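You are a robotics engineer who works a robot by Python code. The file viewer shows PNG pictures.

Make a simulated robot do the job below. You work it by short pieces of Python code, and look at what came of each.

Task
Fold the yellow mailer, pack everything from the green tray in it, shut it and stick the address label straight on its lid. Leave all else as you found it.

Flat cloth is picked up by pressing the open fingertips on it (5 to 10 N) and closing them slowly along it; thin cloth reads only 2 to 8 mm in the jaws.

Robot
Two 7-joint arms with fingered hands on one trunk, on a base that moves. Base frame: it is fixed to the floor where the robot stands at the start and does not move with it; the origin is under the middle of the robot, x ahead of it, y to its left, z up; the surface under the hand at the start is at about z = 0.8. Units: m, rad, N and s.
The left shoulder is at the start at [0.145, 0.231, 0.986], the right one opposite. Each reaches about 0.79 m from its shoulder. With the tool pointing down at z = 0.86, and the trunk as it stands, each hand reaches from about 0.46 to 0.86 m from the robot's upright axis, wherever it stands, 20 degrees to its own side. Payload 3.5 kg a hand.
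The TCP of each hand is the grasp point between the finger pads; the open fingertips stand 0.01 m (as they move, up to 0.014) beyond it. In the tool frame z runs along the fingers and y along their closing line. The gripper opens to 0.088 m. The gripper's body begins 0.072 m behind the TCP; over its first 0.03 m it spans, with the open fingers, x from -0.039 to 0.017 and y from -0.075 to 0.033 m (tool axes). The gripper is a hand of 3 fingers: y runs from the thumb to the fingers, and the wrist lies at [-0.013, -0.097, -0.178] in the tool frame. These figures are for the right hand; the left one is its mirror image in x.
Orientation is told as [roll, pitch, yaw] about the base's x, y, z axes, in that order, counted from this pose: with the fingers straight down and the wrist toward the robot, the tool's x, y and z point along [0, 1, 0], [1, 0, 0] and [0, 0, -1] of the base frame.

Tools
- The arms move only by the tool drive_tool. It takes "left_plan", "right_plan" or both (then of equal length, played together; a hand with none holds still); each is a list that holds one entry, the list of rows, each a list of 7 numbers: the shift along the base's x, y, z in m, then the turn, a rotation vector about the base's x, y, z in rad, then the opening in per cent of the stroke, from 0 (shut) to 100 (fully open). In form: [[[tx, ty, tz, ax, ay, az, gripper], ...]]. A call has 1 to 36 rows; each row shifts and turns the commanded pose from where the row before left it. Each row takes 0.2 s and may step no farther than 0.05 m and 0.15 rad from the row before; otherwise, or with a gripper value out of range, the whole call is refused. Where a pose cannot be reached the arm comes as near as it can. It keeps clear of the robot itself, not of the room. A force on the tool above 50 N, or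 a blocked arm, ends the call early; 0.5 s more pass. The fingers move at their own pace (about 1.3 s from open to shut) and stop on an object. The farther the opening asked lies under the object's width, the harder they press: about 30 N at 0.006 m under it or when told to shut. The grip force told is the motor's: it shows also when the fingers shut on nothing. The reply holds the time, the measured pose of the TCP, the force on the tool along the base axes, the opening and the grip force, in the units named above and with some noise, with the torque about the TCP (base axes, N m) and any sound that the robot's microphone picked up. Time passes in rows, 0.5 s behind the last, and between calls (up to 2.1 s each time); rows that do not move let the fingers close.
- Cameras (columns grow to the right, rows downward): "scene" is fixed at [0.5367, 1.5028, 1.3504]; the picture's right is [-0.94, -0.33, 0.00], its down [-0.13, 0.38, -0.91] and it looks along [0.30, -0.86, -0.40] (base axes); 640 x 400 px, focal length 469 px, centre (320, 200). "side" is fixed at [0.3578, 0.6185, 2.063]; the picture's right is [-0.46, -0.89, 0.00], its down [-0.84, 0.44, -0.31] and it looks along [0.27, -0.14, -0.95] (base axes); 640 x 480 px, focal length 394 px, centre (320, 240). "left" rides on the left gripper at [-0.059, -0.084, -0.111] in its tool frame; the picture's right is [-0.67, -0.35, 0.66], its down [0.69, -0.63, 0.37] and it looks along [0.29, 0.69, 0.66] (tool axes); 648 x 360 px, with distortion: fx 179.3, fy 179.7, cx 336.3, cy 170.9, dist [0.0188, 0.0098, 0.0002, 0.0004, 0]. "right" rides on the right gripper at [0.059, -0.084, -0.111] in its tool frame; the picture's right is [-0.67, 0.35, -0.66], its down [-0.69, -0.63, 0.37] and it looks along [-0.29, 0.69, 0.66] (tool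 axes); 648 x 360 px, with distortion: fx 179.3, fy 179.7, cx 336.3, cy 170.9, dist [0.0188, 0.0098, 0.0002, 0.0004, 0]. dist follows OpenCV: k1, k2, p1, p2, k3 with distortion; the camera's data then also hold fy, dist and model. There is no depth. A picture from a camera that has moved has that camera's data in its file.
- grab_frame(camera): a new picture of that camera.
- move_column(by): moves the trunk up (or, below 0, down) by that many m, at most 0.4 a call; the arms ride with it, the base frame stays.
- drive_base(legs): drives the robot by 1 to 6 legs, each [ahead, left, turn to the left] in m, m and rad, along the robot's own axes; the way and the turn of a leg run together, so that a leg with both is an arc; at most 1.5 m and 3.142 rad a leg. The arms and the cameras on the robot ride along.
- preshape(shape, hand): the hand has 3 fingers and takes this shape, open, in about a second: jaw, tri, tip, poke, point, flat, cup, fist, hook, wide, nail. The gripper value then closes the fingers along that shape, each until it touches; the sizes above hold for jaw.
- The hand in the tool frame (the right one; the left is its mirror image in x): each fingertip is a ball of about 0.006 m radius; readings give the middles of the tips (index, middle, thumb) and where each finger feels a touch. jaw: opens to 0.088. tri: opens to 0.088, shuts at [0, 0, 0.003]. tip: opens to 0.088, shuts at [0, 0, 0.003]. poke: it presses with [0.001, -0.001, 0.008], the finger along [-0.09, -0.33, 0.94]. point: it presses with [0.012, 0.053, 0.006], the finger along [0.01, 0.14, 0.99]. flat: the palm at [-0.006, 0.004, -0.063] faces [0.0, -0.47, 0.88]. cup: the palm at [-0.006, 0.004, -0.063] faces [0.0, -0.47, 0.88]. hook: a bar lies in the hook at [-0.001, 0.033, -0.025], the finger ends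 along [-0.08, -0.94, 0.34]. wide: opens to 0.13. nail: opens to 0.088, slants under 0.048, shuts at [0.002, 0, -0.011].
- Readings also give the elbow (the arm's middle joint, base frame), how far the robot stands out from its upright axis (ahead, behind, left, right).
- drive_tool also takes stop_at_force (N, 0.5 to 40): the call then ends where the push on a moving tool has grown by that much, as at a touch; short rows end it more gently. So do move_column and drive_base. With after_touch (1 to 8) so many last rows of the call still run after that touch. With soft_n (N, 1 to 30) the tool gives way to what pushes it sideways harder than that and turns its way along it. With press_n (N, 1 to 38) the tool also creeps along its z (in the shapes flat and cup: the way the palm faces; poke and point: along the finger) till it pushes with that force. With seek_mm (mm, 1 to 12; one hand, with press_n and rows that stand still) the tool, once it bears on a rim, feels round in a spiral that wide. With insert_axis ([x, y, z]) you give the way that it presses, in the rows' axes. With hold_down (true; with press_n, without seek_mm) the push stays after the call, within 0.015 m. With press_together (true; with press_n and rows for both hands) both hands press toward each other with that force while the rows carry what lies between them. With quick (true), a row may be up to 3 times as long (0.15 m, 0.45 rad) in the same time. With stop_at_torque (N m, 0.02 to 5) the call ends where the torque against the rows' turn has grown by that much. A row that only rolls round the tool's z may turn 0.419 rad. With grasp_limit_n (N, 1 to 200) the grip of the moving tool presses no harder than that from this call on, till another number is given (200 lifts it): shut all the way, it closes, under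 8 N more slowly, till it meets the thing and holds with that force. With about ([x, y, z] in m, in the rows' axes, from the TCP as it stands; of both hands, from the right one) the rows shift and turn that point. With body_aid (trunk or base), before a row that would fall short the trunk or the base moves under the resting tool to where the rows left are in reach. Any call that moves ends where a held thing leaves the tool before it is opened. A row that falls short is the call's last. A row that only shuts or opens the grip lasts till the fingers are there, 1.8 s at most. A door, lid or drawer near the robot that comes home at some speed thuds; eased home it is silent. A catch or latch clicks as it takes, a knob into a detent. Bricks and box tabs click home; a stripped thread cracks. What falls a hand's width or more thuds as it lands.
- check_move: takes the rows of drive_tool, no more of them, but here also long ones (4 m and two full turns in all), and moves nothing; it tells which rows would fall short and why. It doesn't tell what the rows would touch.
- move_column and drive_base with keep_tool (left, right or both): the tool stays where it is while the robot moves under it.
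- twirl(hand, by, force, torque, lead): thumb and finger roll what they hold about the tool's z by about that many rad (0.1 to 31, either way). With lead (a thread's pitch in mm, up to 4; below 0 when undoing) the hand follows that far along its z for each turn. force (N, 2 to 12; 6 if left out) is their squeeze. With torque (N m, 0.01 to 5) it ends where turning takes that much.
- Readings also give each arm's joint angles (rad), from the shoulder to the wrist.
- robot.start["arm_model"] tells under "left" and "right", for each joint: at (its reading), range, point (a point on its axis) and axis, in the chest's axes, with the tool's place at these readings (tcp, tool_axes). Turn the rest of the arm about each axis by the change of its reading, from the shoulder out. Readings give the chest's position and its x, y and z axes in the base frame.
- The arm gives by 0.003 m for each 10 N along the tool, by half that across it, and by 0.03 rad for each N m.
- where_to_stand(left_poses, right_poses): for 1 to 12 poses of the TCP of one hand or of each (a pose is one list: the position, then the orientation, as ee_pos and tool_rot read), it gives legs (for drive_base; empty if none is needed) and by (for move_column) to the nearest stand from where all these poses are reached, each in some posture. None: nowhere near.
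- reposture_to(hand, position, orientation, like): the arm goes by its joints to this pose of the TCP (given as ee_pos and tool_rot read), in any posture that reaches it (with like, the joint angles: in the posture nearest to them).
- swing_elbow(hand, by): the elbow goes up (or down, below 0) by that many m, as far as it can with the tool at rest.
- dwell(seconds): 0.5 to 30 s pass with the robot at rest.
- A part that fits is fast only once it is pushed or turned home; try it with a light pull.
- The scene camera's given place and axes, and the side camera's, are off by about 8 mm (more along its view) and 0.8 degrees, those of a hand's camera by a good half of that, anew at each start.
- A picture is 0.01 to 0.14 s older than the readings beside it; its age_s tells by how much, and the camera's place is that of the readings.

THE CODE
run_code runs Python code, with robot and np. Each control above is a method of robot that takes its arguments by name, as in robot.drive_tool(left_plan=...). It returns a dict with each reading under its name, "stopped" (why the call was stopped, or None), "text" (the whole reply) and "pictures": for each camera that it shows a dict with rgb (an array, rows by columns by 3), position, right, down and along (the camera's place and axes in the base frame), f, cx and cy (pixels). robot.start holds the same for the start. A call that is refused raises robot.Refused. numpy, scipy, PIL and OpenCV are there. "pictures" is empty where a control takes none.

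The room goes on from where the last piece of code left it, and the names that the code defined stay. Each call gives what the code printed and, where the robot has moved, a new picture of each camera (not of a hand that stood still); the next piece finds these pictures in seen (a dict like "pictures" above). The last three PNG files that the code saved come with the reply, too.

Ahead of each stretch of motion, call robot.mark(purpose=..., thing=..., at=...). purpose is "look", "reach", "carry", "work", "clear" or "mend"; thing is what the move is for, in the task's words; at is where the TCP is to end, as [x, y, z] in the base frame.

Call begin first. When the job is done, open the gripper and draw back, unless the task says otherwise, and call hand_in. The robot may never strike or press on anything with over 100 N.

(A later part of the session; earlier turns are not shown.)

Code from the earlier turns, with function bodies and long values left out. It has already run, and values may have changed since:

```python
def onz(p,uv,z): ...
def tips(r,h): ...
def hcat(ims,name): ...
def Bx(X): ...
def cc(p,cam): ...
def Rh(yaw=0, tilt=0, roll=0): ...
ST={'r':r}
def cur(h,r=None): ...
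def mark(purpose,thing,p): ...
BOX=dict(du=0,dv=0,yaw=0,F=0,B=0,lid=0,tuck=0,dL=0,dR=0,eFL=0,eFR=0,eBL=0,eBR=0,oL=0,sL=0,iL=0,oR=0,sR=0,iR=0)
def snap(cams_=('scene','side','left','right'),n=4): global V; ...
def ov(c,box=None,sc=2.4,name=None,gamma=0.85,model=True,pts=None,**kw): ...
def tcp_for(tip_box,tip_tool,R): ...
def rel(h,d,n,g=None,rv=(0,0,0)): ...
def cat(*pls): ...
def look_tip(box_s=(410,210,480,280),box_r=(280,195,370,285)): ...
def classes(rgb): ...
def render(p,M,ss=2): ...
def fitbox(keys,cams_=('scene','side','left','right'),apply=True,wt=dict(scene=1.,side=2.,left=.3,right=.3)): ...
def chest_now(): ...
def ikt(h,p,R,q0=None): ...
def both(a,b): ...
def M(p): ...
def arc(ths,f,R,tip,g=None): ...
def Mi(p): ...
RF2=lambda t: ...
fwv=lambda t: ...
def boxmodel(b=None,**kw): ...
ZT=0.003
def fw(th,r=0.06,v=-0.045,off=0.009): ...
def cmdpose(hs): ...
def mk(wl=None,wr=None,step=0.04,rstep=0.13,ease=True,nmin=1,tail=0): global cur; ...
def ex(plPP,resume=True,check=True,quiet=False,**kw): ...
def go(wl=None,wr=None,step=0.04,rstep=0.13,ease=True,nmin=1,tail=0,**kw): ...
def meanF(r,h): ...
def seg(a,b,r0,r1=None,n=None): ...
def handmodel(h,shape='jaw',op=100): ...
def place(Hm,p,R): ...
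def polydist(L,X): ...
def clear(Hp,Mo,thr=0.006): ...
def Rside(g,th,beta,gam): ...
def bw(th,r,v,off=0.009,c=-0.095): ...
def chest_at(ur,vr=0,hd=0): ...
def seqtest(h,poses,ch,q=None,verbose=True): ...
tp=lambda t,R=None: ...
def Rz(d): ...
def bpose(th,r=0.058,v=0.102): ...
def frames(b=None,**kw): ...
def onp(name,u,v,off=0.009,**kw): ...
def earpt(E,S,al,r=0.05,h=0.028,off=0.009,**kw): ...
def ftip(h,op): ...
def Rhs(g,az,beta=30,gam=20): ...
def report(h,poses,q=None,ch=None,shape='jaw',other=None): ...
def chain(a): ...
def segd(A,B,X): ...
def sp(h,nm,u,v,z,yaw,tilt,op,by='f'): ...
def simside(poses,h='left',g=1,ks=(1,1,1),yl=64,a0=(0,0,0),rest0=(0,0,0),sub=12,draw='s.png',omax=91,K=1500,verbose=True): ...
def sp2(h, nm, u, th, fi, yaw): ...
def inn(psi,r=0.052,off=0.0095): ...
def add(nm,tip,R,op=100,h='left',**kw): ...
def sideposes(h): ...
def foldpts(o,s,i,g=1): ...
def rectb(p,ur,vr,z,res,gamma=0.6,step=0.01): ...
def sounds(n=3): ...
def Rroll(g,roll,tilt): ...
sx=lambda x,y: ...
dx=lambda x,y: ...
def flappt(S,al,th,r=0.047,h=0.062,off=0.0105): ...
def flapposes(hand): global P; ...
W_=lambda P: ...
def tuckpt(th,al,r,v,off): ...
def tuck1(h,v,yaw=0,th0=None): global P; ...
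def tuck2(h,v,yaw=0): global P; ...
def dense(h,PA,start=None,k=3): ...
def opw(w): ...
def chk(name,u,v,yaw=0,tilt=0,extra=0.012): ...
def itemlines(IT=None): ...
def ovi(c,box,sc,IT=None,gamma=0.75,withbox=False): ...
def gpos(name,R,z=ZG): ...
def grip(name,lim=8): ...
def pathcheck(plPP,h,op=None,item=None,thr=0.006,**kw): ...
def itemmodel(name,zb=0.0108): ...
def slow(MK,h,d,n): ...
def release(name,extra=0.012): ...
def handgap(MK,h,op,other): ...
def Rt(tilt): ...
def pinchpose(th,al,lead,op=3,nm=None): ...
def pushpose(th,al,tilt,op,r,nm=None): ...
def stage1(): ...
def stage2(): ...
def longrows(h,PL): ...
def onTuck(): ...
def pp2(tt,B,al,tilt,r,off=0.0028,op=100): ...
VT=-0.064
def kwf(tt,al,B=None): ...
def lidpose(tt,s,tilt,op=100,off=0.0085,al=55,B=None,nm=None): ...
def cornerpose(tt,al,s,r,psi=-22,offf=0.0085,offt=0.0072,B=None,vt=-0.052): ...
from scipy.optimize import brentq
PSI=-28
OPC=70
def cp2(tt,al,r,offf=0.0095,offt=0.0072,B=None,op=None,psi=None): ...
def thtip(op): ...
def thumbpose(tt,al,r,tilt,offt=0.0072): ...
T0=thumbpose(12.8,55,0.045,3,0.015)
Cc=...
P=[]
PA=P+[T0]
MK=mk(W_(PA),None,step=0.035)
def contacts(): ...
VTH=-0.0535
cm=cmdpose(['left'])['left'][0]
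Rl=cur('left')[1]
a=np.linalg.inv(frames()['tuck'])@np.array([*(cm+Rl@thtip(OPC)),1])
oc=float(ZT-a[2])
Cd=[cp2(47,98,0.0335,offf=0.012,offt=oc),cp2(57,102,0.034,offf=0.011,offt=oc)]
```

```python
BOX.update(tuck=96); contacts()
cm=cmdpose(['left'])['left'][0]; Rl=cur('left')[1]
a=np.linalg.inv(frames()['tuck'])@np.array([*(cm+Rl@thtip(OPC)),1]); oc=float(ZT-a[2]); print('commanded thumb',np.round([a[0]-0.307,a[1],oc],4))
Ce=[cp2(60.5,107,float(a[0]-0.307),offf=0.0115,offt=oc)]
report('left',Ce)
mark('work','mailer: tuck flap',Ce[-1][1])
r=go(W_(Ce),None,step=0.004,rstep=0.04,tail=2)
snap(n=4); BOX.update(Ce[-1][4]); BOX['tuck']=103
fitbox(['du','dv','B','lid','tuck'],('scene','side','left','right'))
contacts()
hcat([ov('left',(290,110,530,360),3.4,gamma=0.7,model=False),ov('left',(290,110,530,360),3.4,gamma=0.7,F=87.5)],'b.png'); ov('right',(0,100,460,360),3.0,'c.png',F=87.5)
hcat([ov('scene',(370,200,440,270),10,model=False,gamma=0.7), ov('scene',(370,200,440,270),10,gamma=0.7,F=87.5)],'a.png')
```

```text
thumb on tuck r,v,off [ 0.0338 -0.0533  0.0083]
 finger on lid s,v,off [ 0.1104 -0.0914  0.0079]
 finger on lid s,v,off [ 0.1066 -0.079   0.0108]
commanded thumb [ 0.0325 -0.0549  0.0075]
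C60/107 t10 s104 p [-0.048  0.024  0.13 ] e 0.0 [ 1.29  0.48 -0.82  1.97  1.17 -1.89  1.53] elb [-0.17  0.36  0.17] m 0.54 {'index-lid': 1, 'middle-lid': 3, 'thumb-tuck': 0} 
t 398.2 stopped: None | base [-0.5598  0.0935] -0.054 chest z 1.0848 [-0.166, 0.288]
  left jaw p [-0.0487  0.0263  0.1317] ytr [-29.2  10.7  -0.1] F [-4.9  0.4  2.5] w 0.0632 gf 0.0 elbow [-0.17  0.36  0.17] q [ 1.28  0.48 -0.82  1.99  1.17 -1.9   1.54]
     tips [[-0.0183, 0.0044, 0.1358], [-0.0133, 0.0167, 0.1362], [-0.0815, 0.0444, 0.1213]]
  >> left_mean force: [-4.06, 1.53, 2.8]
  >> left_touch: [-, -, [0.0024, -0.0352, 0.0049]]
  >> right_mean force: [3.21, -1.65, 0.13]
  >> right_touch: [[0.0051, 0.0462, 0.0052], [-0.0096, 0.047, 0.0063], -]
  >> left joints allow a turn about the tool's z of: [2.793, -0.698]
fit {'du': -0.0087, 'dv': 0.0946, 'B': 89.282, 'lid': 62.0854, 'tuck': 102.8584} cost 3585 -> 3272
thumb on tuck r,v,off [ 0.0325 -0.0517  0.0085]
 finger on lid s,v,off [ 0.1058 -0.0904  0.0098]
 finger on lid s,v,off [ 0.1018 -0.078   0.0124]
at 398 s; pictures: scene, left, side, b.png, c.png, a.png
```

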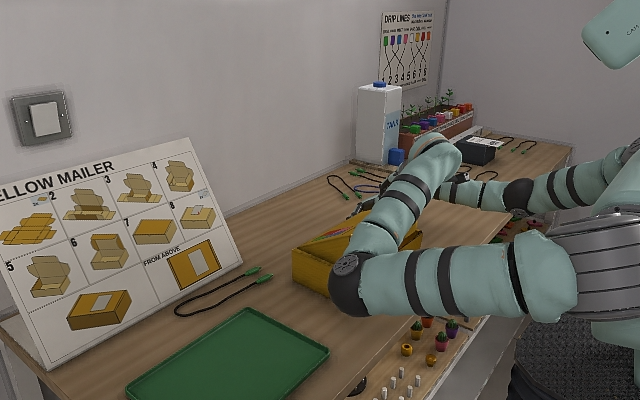

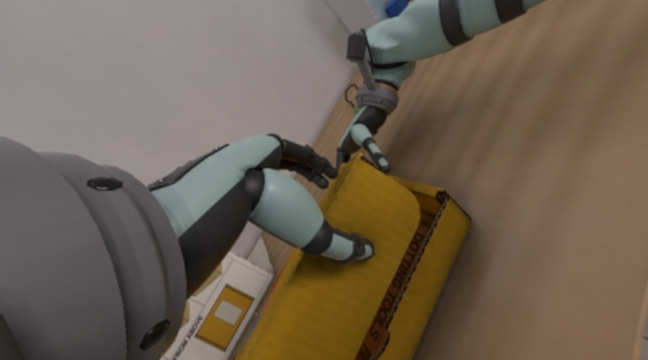

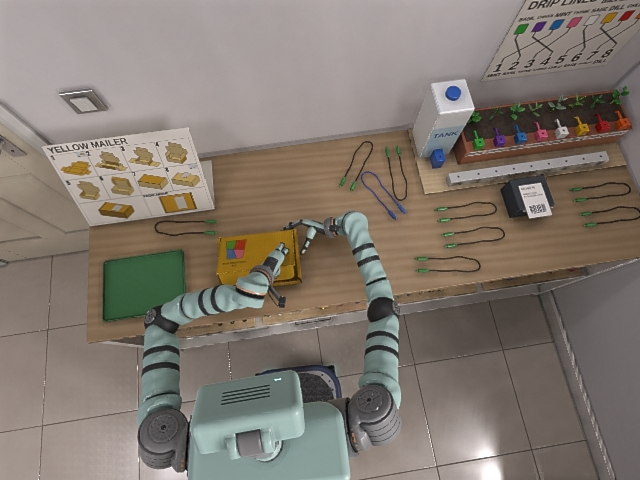

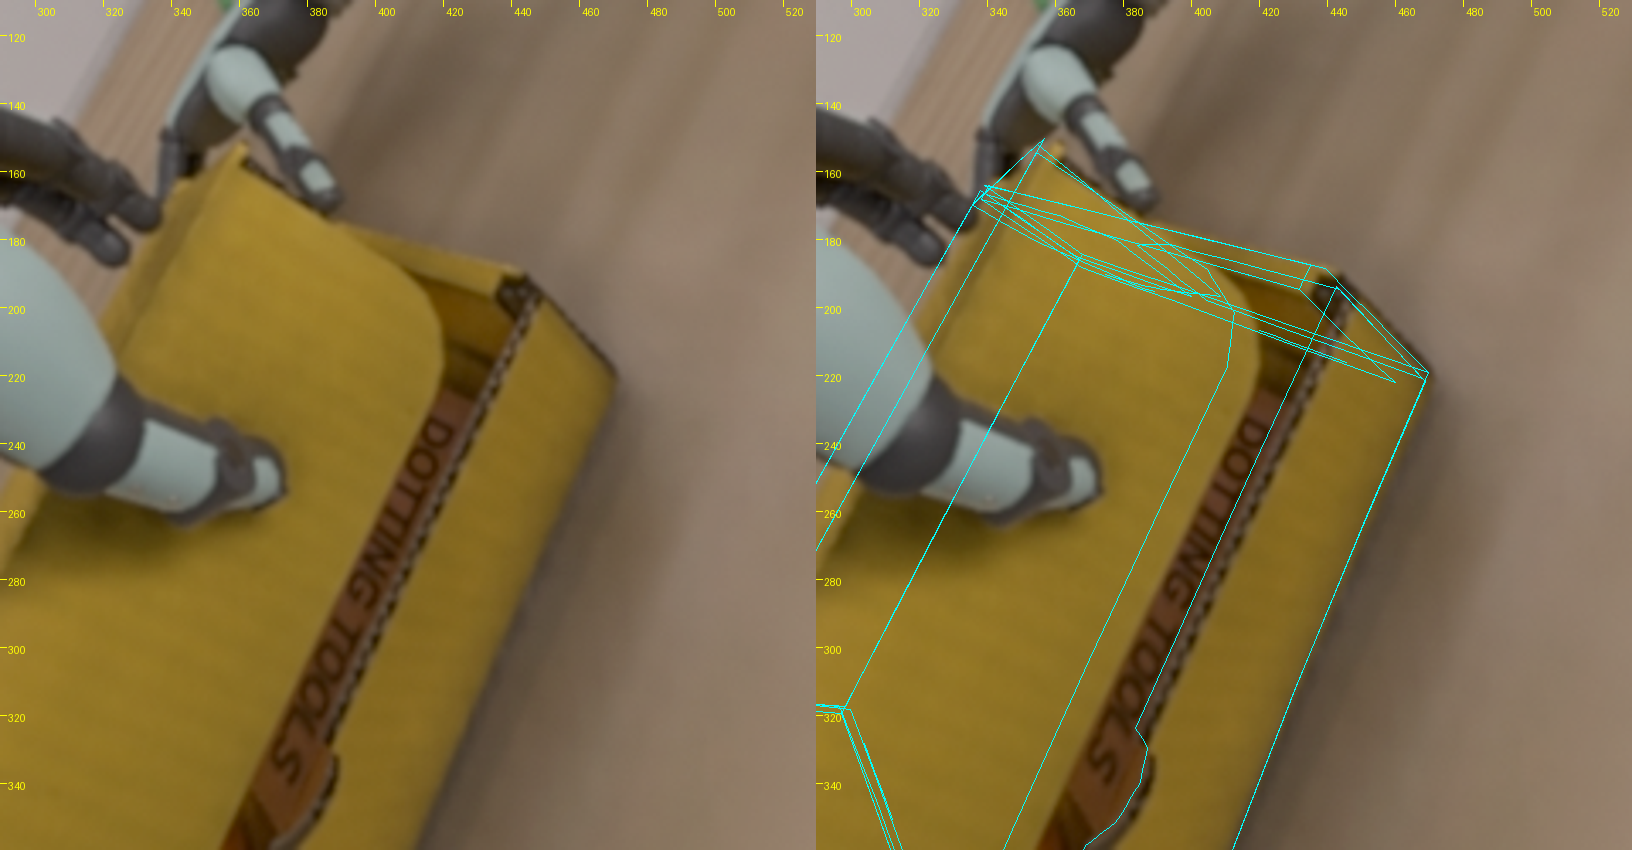

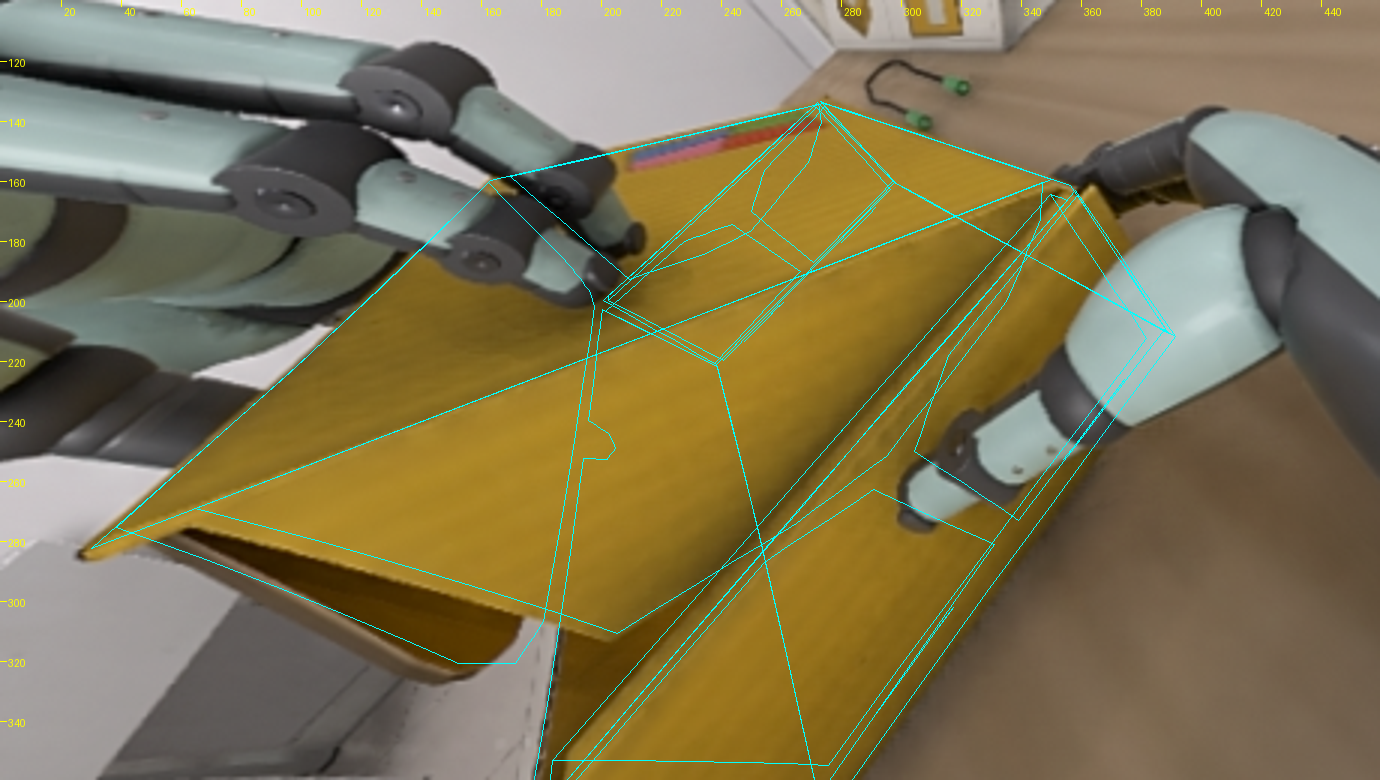

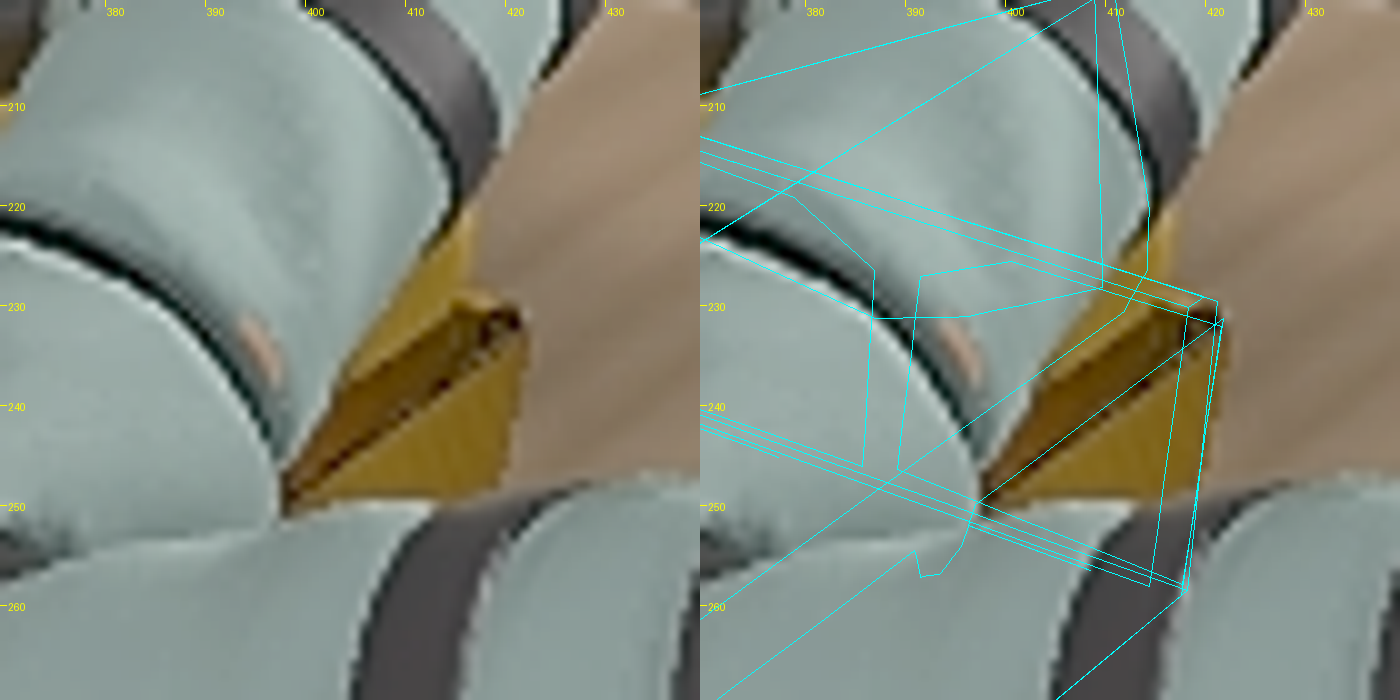

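```python
fitbox(['du','dv','yaw','lid','tuck'],('scene','side','left','right')); contacts()
cm=cmdpose(['left'])['left'][0]; Rl=cur('left')[1]; PSI=-29.2-BOX['yaw']
a=np.linalg.inv(frames()['tuck'])@np.array([*(cm+Rl@thtip(OPC)),1]); oc=float(ZT-a[2]); VTH=float(a[1]); rc=float(a[0]-0.307); print('commanded thumb',np.round([rc,VTH,oc],4))
al=BOX['tuck']
Cf=[cp2(65.5,al+1.5,rc,offf=0.0115,offt=oc),cp2(69,al+1,rc,offf=0.011,offt=oc),cp2(72.5,al-1,rc,offf=0.0105,offt=oc)]
report('left',Cf)
mark('work','mailer: tuck flap',Cf[-1][1])
r=go(W_(Cf),None,step=0.005,rstep=0.04,tail=2,stop_at_force=6)
snap(n=3); BOX.update(Cf[-1][4])
fitbox(['du','dv','yaw','lid','tuck'],('scene','side','left','right'))
contacts()
hcat([ov('left',(290,110,530,360),3.4,gamma=0.7,model=False),ov('left',(290,110,530,360),3.4,gamma=0.7,F=87)],'b.png'); ov('right',(0,100,460,360),3.0,'c.png',F=87)
```

```text
fit {'du': -0.0087, 'dv': 0.0946, 'yaw': -1.2159, 'lid': 62.0686, 'tuck': 102.9488} cost 3277 -> 3272
thumb on tuck r,v,off [ 0.0325 -0.0517  0.0085]
 finger on lid s,v,off [ 0.1058 -0.0904  0.0098]
 finger on lid s,v,off [ 0.1018 -0.078   0.0124]
commanded thumb [ 0.0312 -0.0542  0.0067]
C65/104 t13 s103 p [-0.05   0.025  0.12 ] e 0.0 [ 1.24  0.49 -0.84  2.02  1.07 -1.85  1.53] elb [-0.18  0.37  0.16] m 0.5 {'index-lid': 1, 'middle-lid': 3, 'thumb-tuck': -1} 
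C69/103 t16 s103 p [-0.053  0.025  0.113] e 0.0 [ 1.2   0.49 -0.86  2.05  0.98 -1.81  1.52] elb [-0.19  0.37  0.15] m 0.47 {'index-lid': 0, 'middle-lid': 2, 'thumb-tuck': -1} 
C72/101 t18 s103 p [-0.056  0.025  0.105] e 0.0 [ 1.16  0.5  -0.88  2.08  0.89 -1.77  1.52] elb [-0.19  0.38  0.14] m 0.44 {'index-lid': 0, 'middle-lid': 1, 'thumb-tuck': -1} 
t 400.3 stopped: None | base [-0.5598  0.0935] -0.054 chest z 1.0856 [-0.166, 0.288]
  left jaw p [-0.0573  0.0254  0.1058] ytr [-29.5  19.   -0.1] F [-4.4  1.8  1.5] w 0.061 gf 0.1 elbow [-0.2   0.38  0.14] q [ 1.16  0.5  -0.88  2.09  0.88 -1.77  1.52]
     tips [[-0.0279, 0.0039, 0.1152], [-0.0229, 0.0162, 0.1154], [-0.0878, 0.043, 0.0919]]
  >> left_mean force: [-4.29, 3.43, 2.07]
  >> left_touch: [-, -, [0.0012, -0.0354, 0.0044]]
  >> right_mean force: [5.66, -2.93, -0.34]
  >> right_touch: [[0.005, 0.041, 0.0058], -, -]
  >> left joints allow a turn about the tool's z of: [5.236, -1.047]
fit {'du': -0.0103, 'dv': 0.0934, 'yaw': -2.3514, 'lid': 72.6146, 'tuck': 104.7554} cost 3379 -> 2863
thumb on tuck r,v,off [ 0.033  -0.0535  0.0075]
 finger on lid s,v,off [ 0.1017 -0.0902  0.0075]
 finger on lid s,v,off [ 0.0974 -0.0777  0.0091]
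at 400 s; pictures: scene, left, side, b.png, c.png
```

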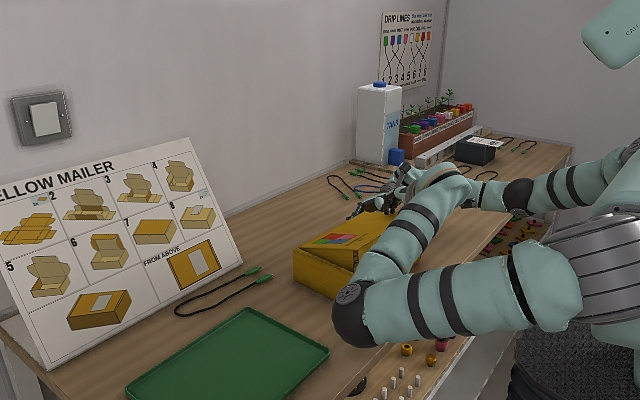

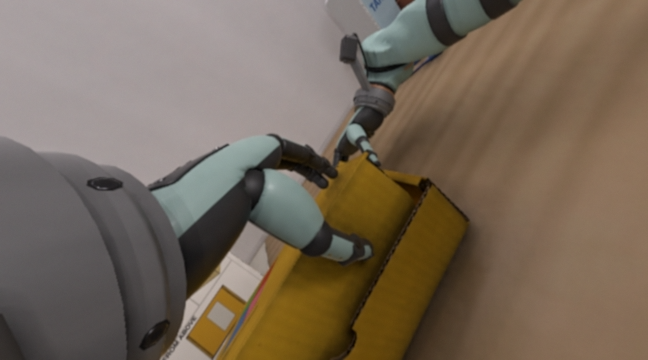

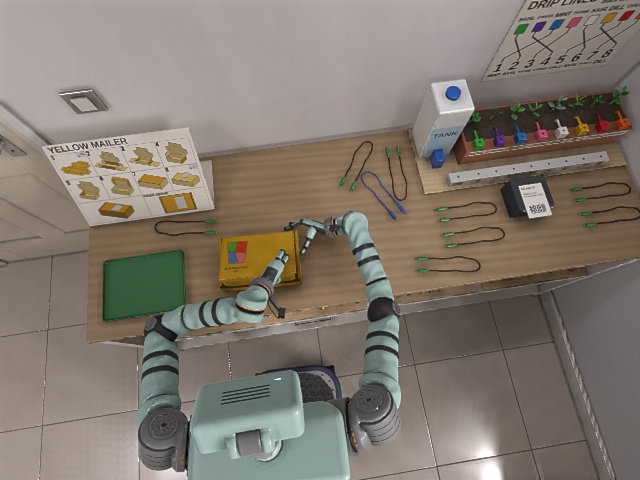

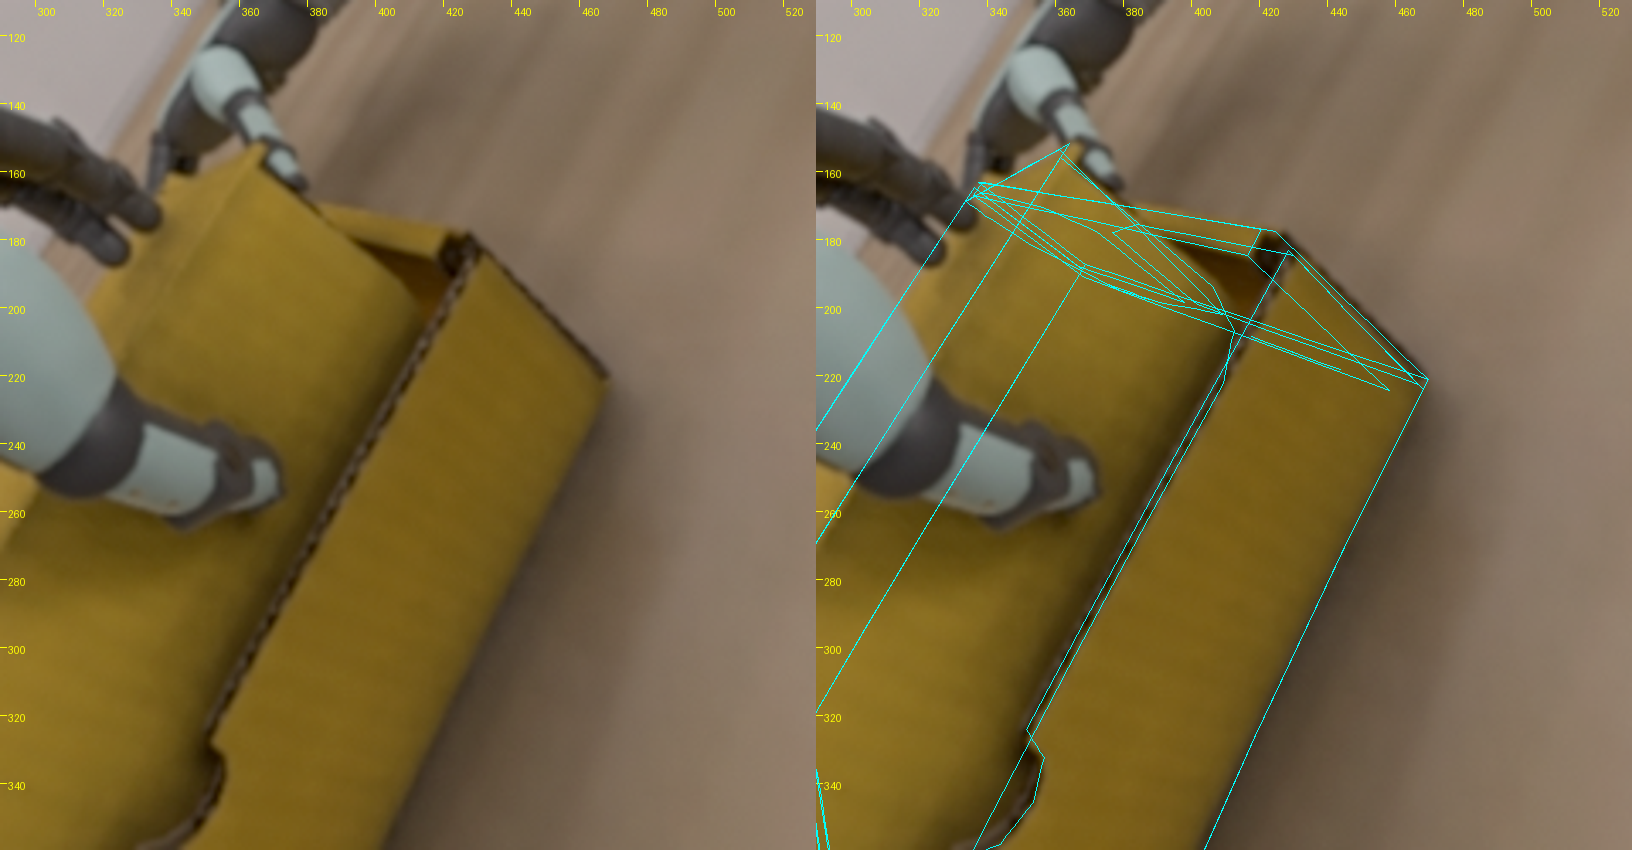

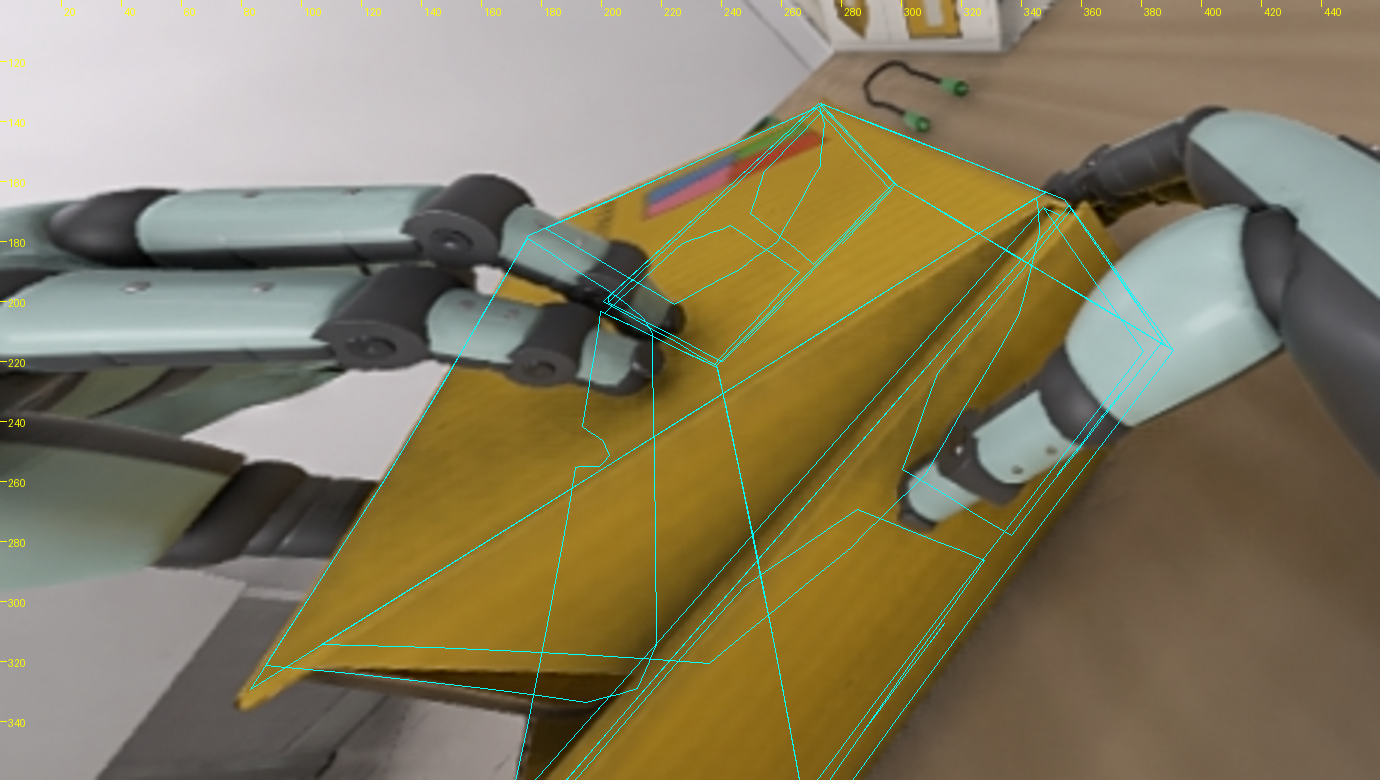

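```python
VF=-0.080
def lp(tt,s,tilt,op,off=0.0085,al=90):
    kw=kwf(tt,al); R=Rz(BOX['yaw'])@Rh(PSI,tilt,0)
    return ('L%d'%tt,tcp_for(onp('lid',0.153+s,VF,off,**kw),ftip('left',op),R),R,op,kw)
Cg=[lp(73.5,0.105,13,86,al=98),lp(76,0.111,8,100,al=93),lp(84,0.114,6,100),lp(91.5,0.115,5,100)]
report('left',dense('left',Cg,k=2))
mark('work','mailer: lid',Cg[-1][1])
r=go(W_(Cg),None,step=0.006,rstep=0.05,tail=3,stop_at_force=12)
snap(n=3); BOX.update(Cg[-1][4]); 
fitbox(['du','dv','yaw','lid'],('scene','side','left','right'))
contacts()
hcat([ov('left',(250,110,530,360),3,gamma=0.7,model=False),ov('left',(250,110,530,360),3,gamma=0.7,F=87)],'b.png'); ov('right',(0,100,460,360),3.0,'c.png',model=False)
hcat([ov('scene',(280,190,440,320),5,model=False,gamma=0.7), ov('side',(200,210,320,310),6.5,model=False)],'a.png')
```

```text
. p [-0.063  0.03   0.107] e 0.0 [ 1.17  0.51 -0.86  2.1   0.97 -1.82  1.53] elb [-0.19  0.38  0.14] m 0.41 {'index-lid': 1, 'middle-lid': 2} 
L73 p [-0.069  0.034  0.107] e 0.0 [ 1.18  0.51 -0.85  2.1   1.06 -1.88  1.54] elb [-0.19  0.38  0.14] m 0.41 {'index-lid': 1, 'middle-lid': 2} 
  . p [-0.076  0.036  0.107] e 0.0 [ 1.2   0.51 -0.84  2.1   1.14 -1.93  1.58] elb [-0.18  0.37  0.15] m 0.41 {'index-lid': 1, 'middle-lid': 2} 
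L76 p [-0.082  0.038  0.107] e 0.0 [ 1.21  0.5  -0.84  2.1   1.21 -1.98  1.61] elb [-0.18  0.37  0.15] m 0.41 {'index-lid': 1, 'middle-lid': 2} 
  . p [-0.086  0.038  0.101] e 0.0 [ 1.21  0.5  -0.85  2.1   1.22 -1.99  1.62] elb [-0.18  0.37  0.15] m 0.41 {'index-lid': 1, 'middle-lid': 1} 
L84 p [-0.089  0.038  0.094] e 0.0 [ 1.2   0.5  -0.86  2.1   1.22 -1.99  1.62] elb [-0.18  0.37  0.15] m 0.41 {'index-lid': 1, 'middle-lid': 1} 
  . p [-0.091  0.038  0.087] e 0.0 [ 1.19  0.49 -0.87  2.09  1.21 -1.98  1.62] elb [-0.19  0.37  0.14] m 0.42 {'index-lid': 2, 'middle-lid': 1} 
L91 p [-0.092  0.038  0.08 ] e 0.0 [ 1.18  0.49 -0.88  2.09  1.2  -1.97  1.61] elb [-0.19  0.37  0.14] m 0.42 {'index-lid': 2, 'middle-lid': 1} 
t 403.6 stopped: None | base [-0.5598  0.0935] -0.054 chest z 1.0856 [-0.166, 0.288]
  left jaw p [-0.0924  0.0382  0.0813] ytr [-30.5   5.4   0.1] F [-0.6 -0.2  3.5] w 0.081 gf 0.0 elbow [-0.19  0.37  0.14] q [ 1.18  0.49 -0.88  2.09  1.19 -1.96  1.61]
     tips [[-0.0528, 0.0095, 0.0839], [-0.044, 0.0189, 0.0821], [-0.1353, 0.0643, 0.0759]]
  >> left_mean force: [0.34, -0.48, 2.51]
  >> left_touch: [-, [0.0079, 0.0531, 0.0097], -]
  >> right_mean force: [-0.14, -0.2, 0.03]
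  >> left joints allow a turn about the tool's z of: [2.793, -0.524]
fit {'du': -0.0194, 'dv': 0.0949, 'yaw': -6.9297, 'lid': 111.7615} cost 5325 -> 3546
thumb on tuck r,v,off [-0.0683 -0.0444  0.0252]
 finger on lid s,v,off [ 0.0937 -0.0888  0.044 ]
 finger on lid s,v,off [ 0.0873 -0.0784  0.0396]
at 408 s; pictures: scene, left, side, b.png, c.png, a.png
```

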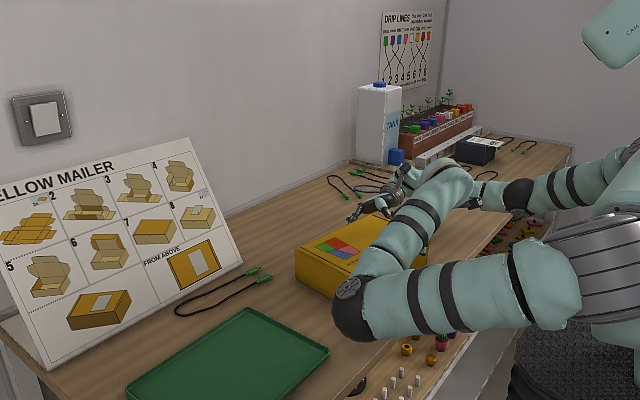

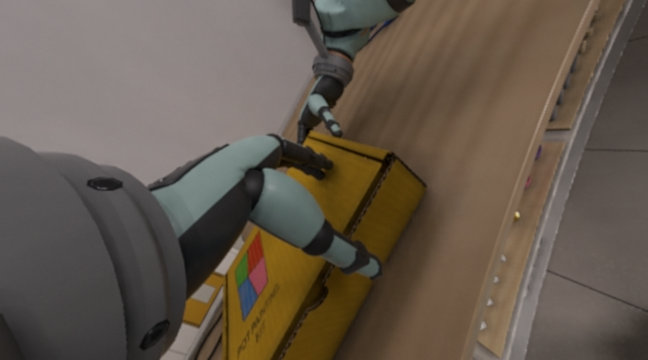

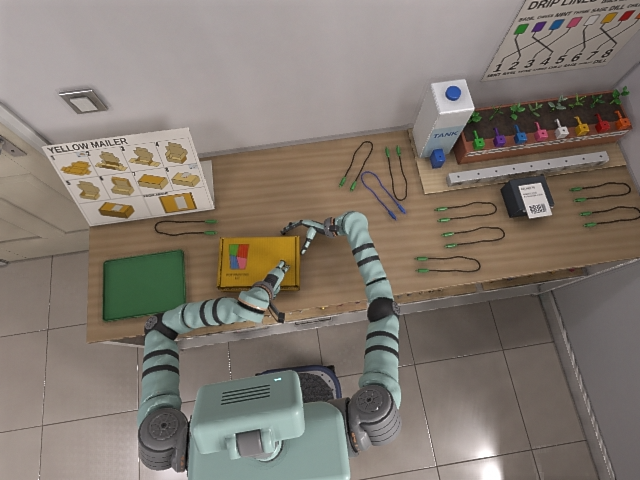

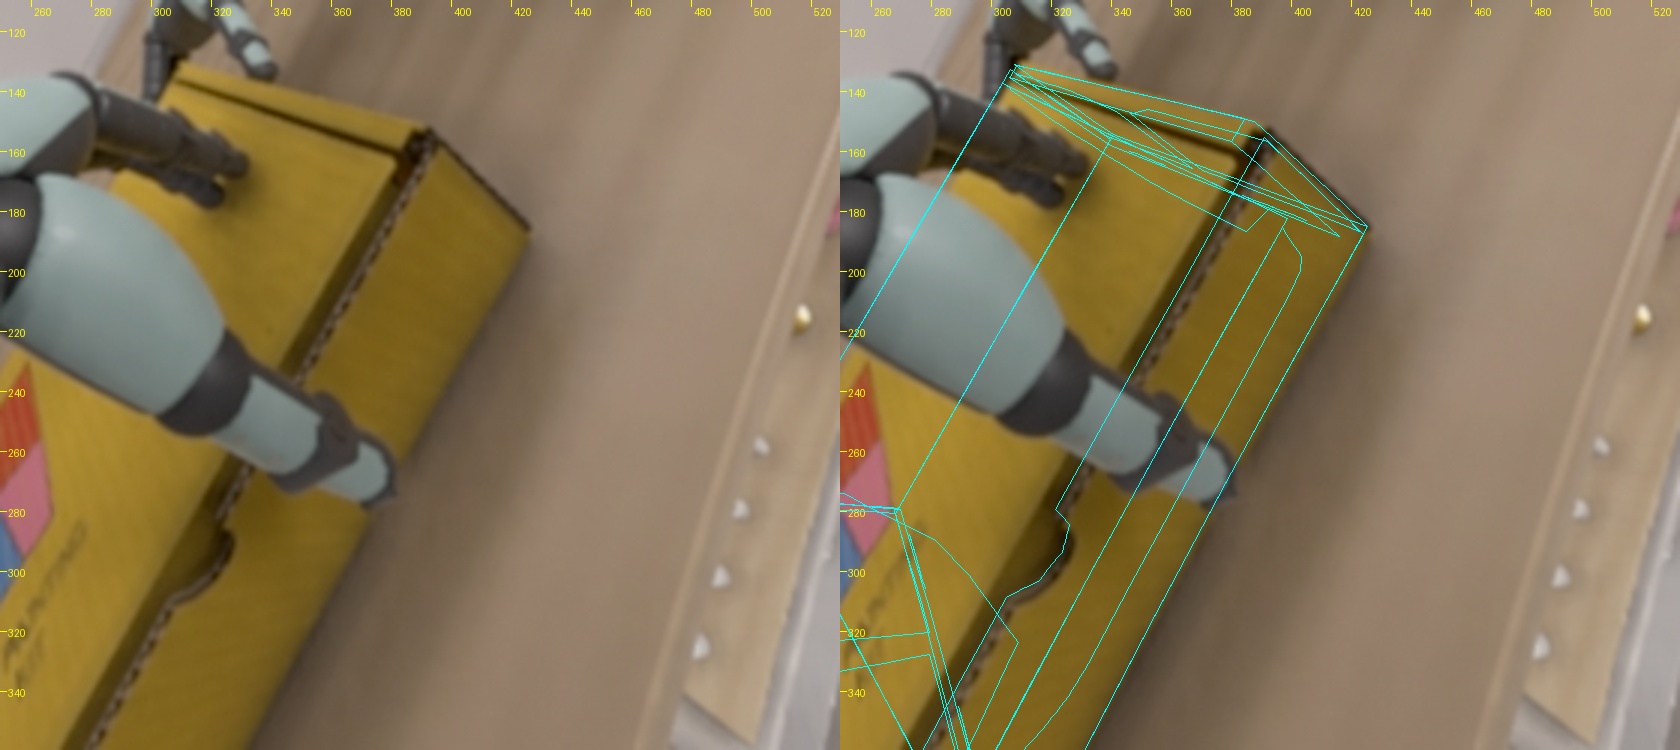

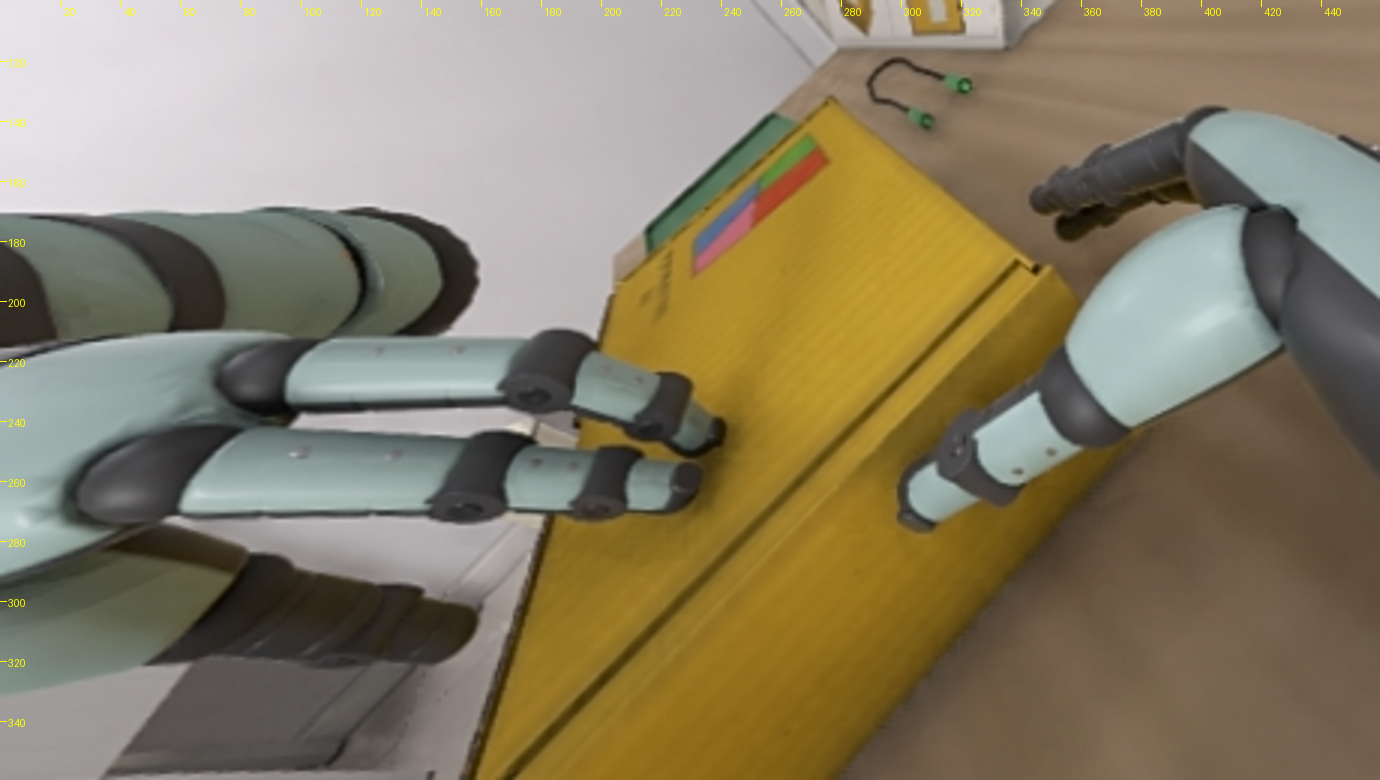

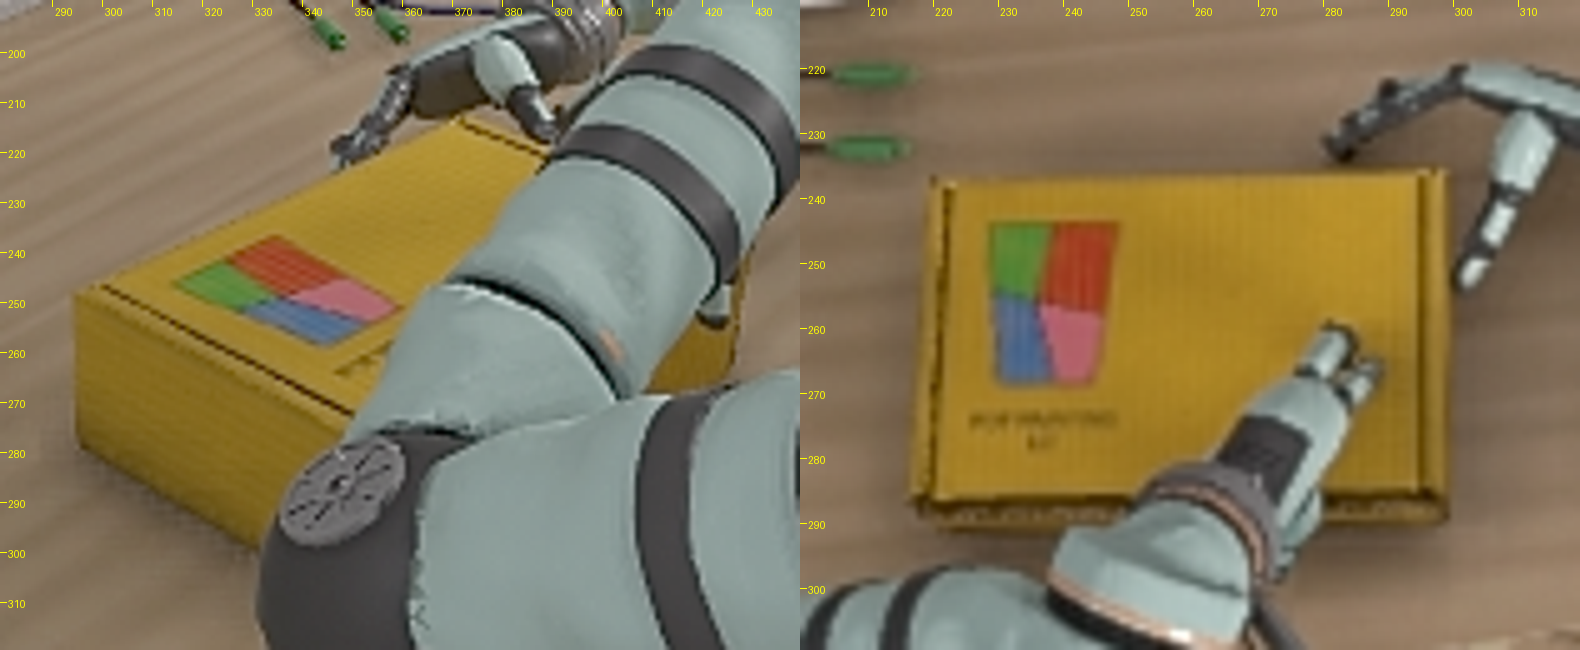

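```python
BOX.update(lid=90.5+90-BOX['B']-0.0,tuck=87); BOX['lid']=91.2
fitbox(['du','dv','yaw'],('scene','side','left','right'))
hcat([ov('side',(440,140,640,290),4.5,model=False), ov('scene',(440,115,530,185),9,model=False)],'a.png')
p=cc(V['side'],'side')
for uv in((548,297),(580,390),(608,470)): print(uv,Bx(onz(p,uv,0.0)).round(2))
for uv in((505,232),(497,208),(480,264),(570,190),(582,213),(585,226),(506,195),(512,217),(553,206),(545,177)): print(uv,Bx(onz(p,uv,0.803)).round(3))
ov('side',(200,210,320,310),8,'b.png',F=86)
```

```text
fit {'du': -0.0194, 'dv': 0.0949, 'yaw': -6.9115} cost 3571 -> 3567
(548, 297) [-0.19 -1.27 -0.8 ]
(580, 390) [-0.65 -1.28 -0.8 ]
(608, 470) [-1.   -1.28 -0.8 ]
(505, 232) [-0.026 -0.724  0.003]
(497, 208) [ 0.062 -0.722  0.003]
(480, 264) [-0.12  -0.61   0.003]
(570, 190) [ 0.089 -0.992  0.003]
(582, 213) [ 0.    -1.003  0.003]
(585, 226) [-0.046 -0.996  0.003]
(506, 195) [ 0.105 -0.767  0.003]
(512, 217) [ 0.023 -0.763  0.003]
(553, 206) [ 0.04  -0.914  0.003]
(545, 177) [ 0.15  -0.923  0.003]
at 408 s; pictures: a.png, b.png
```

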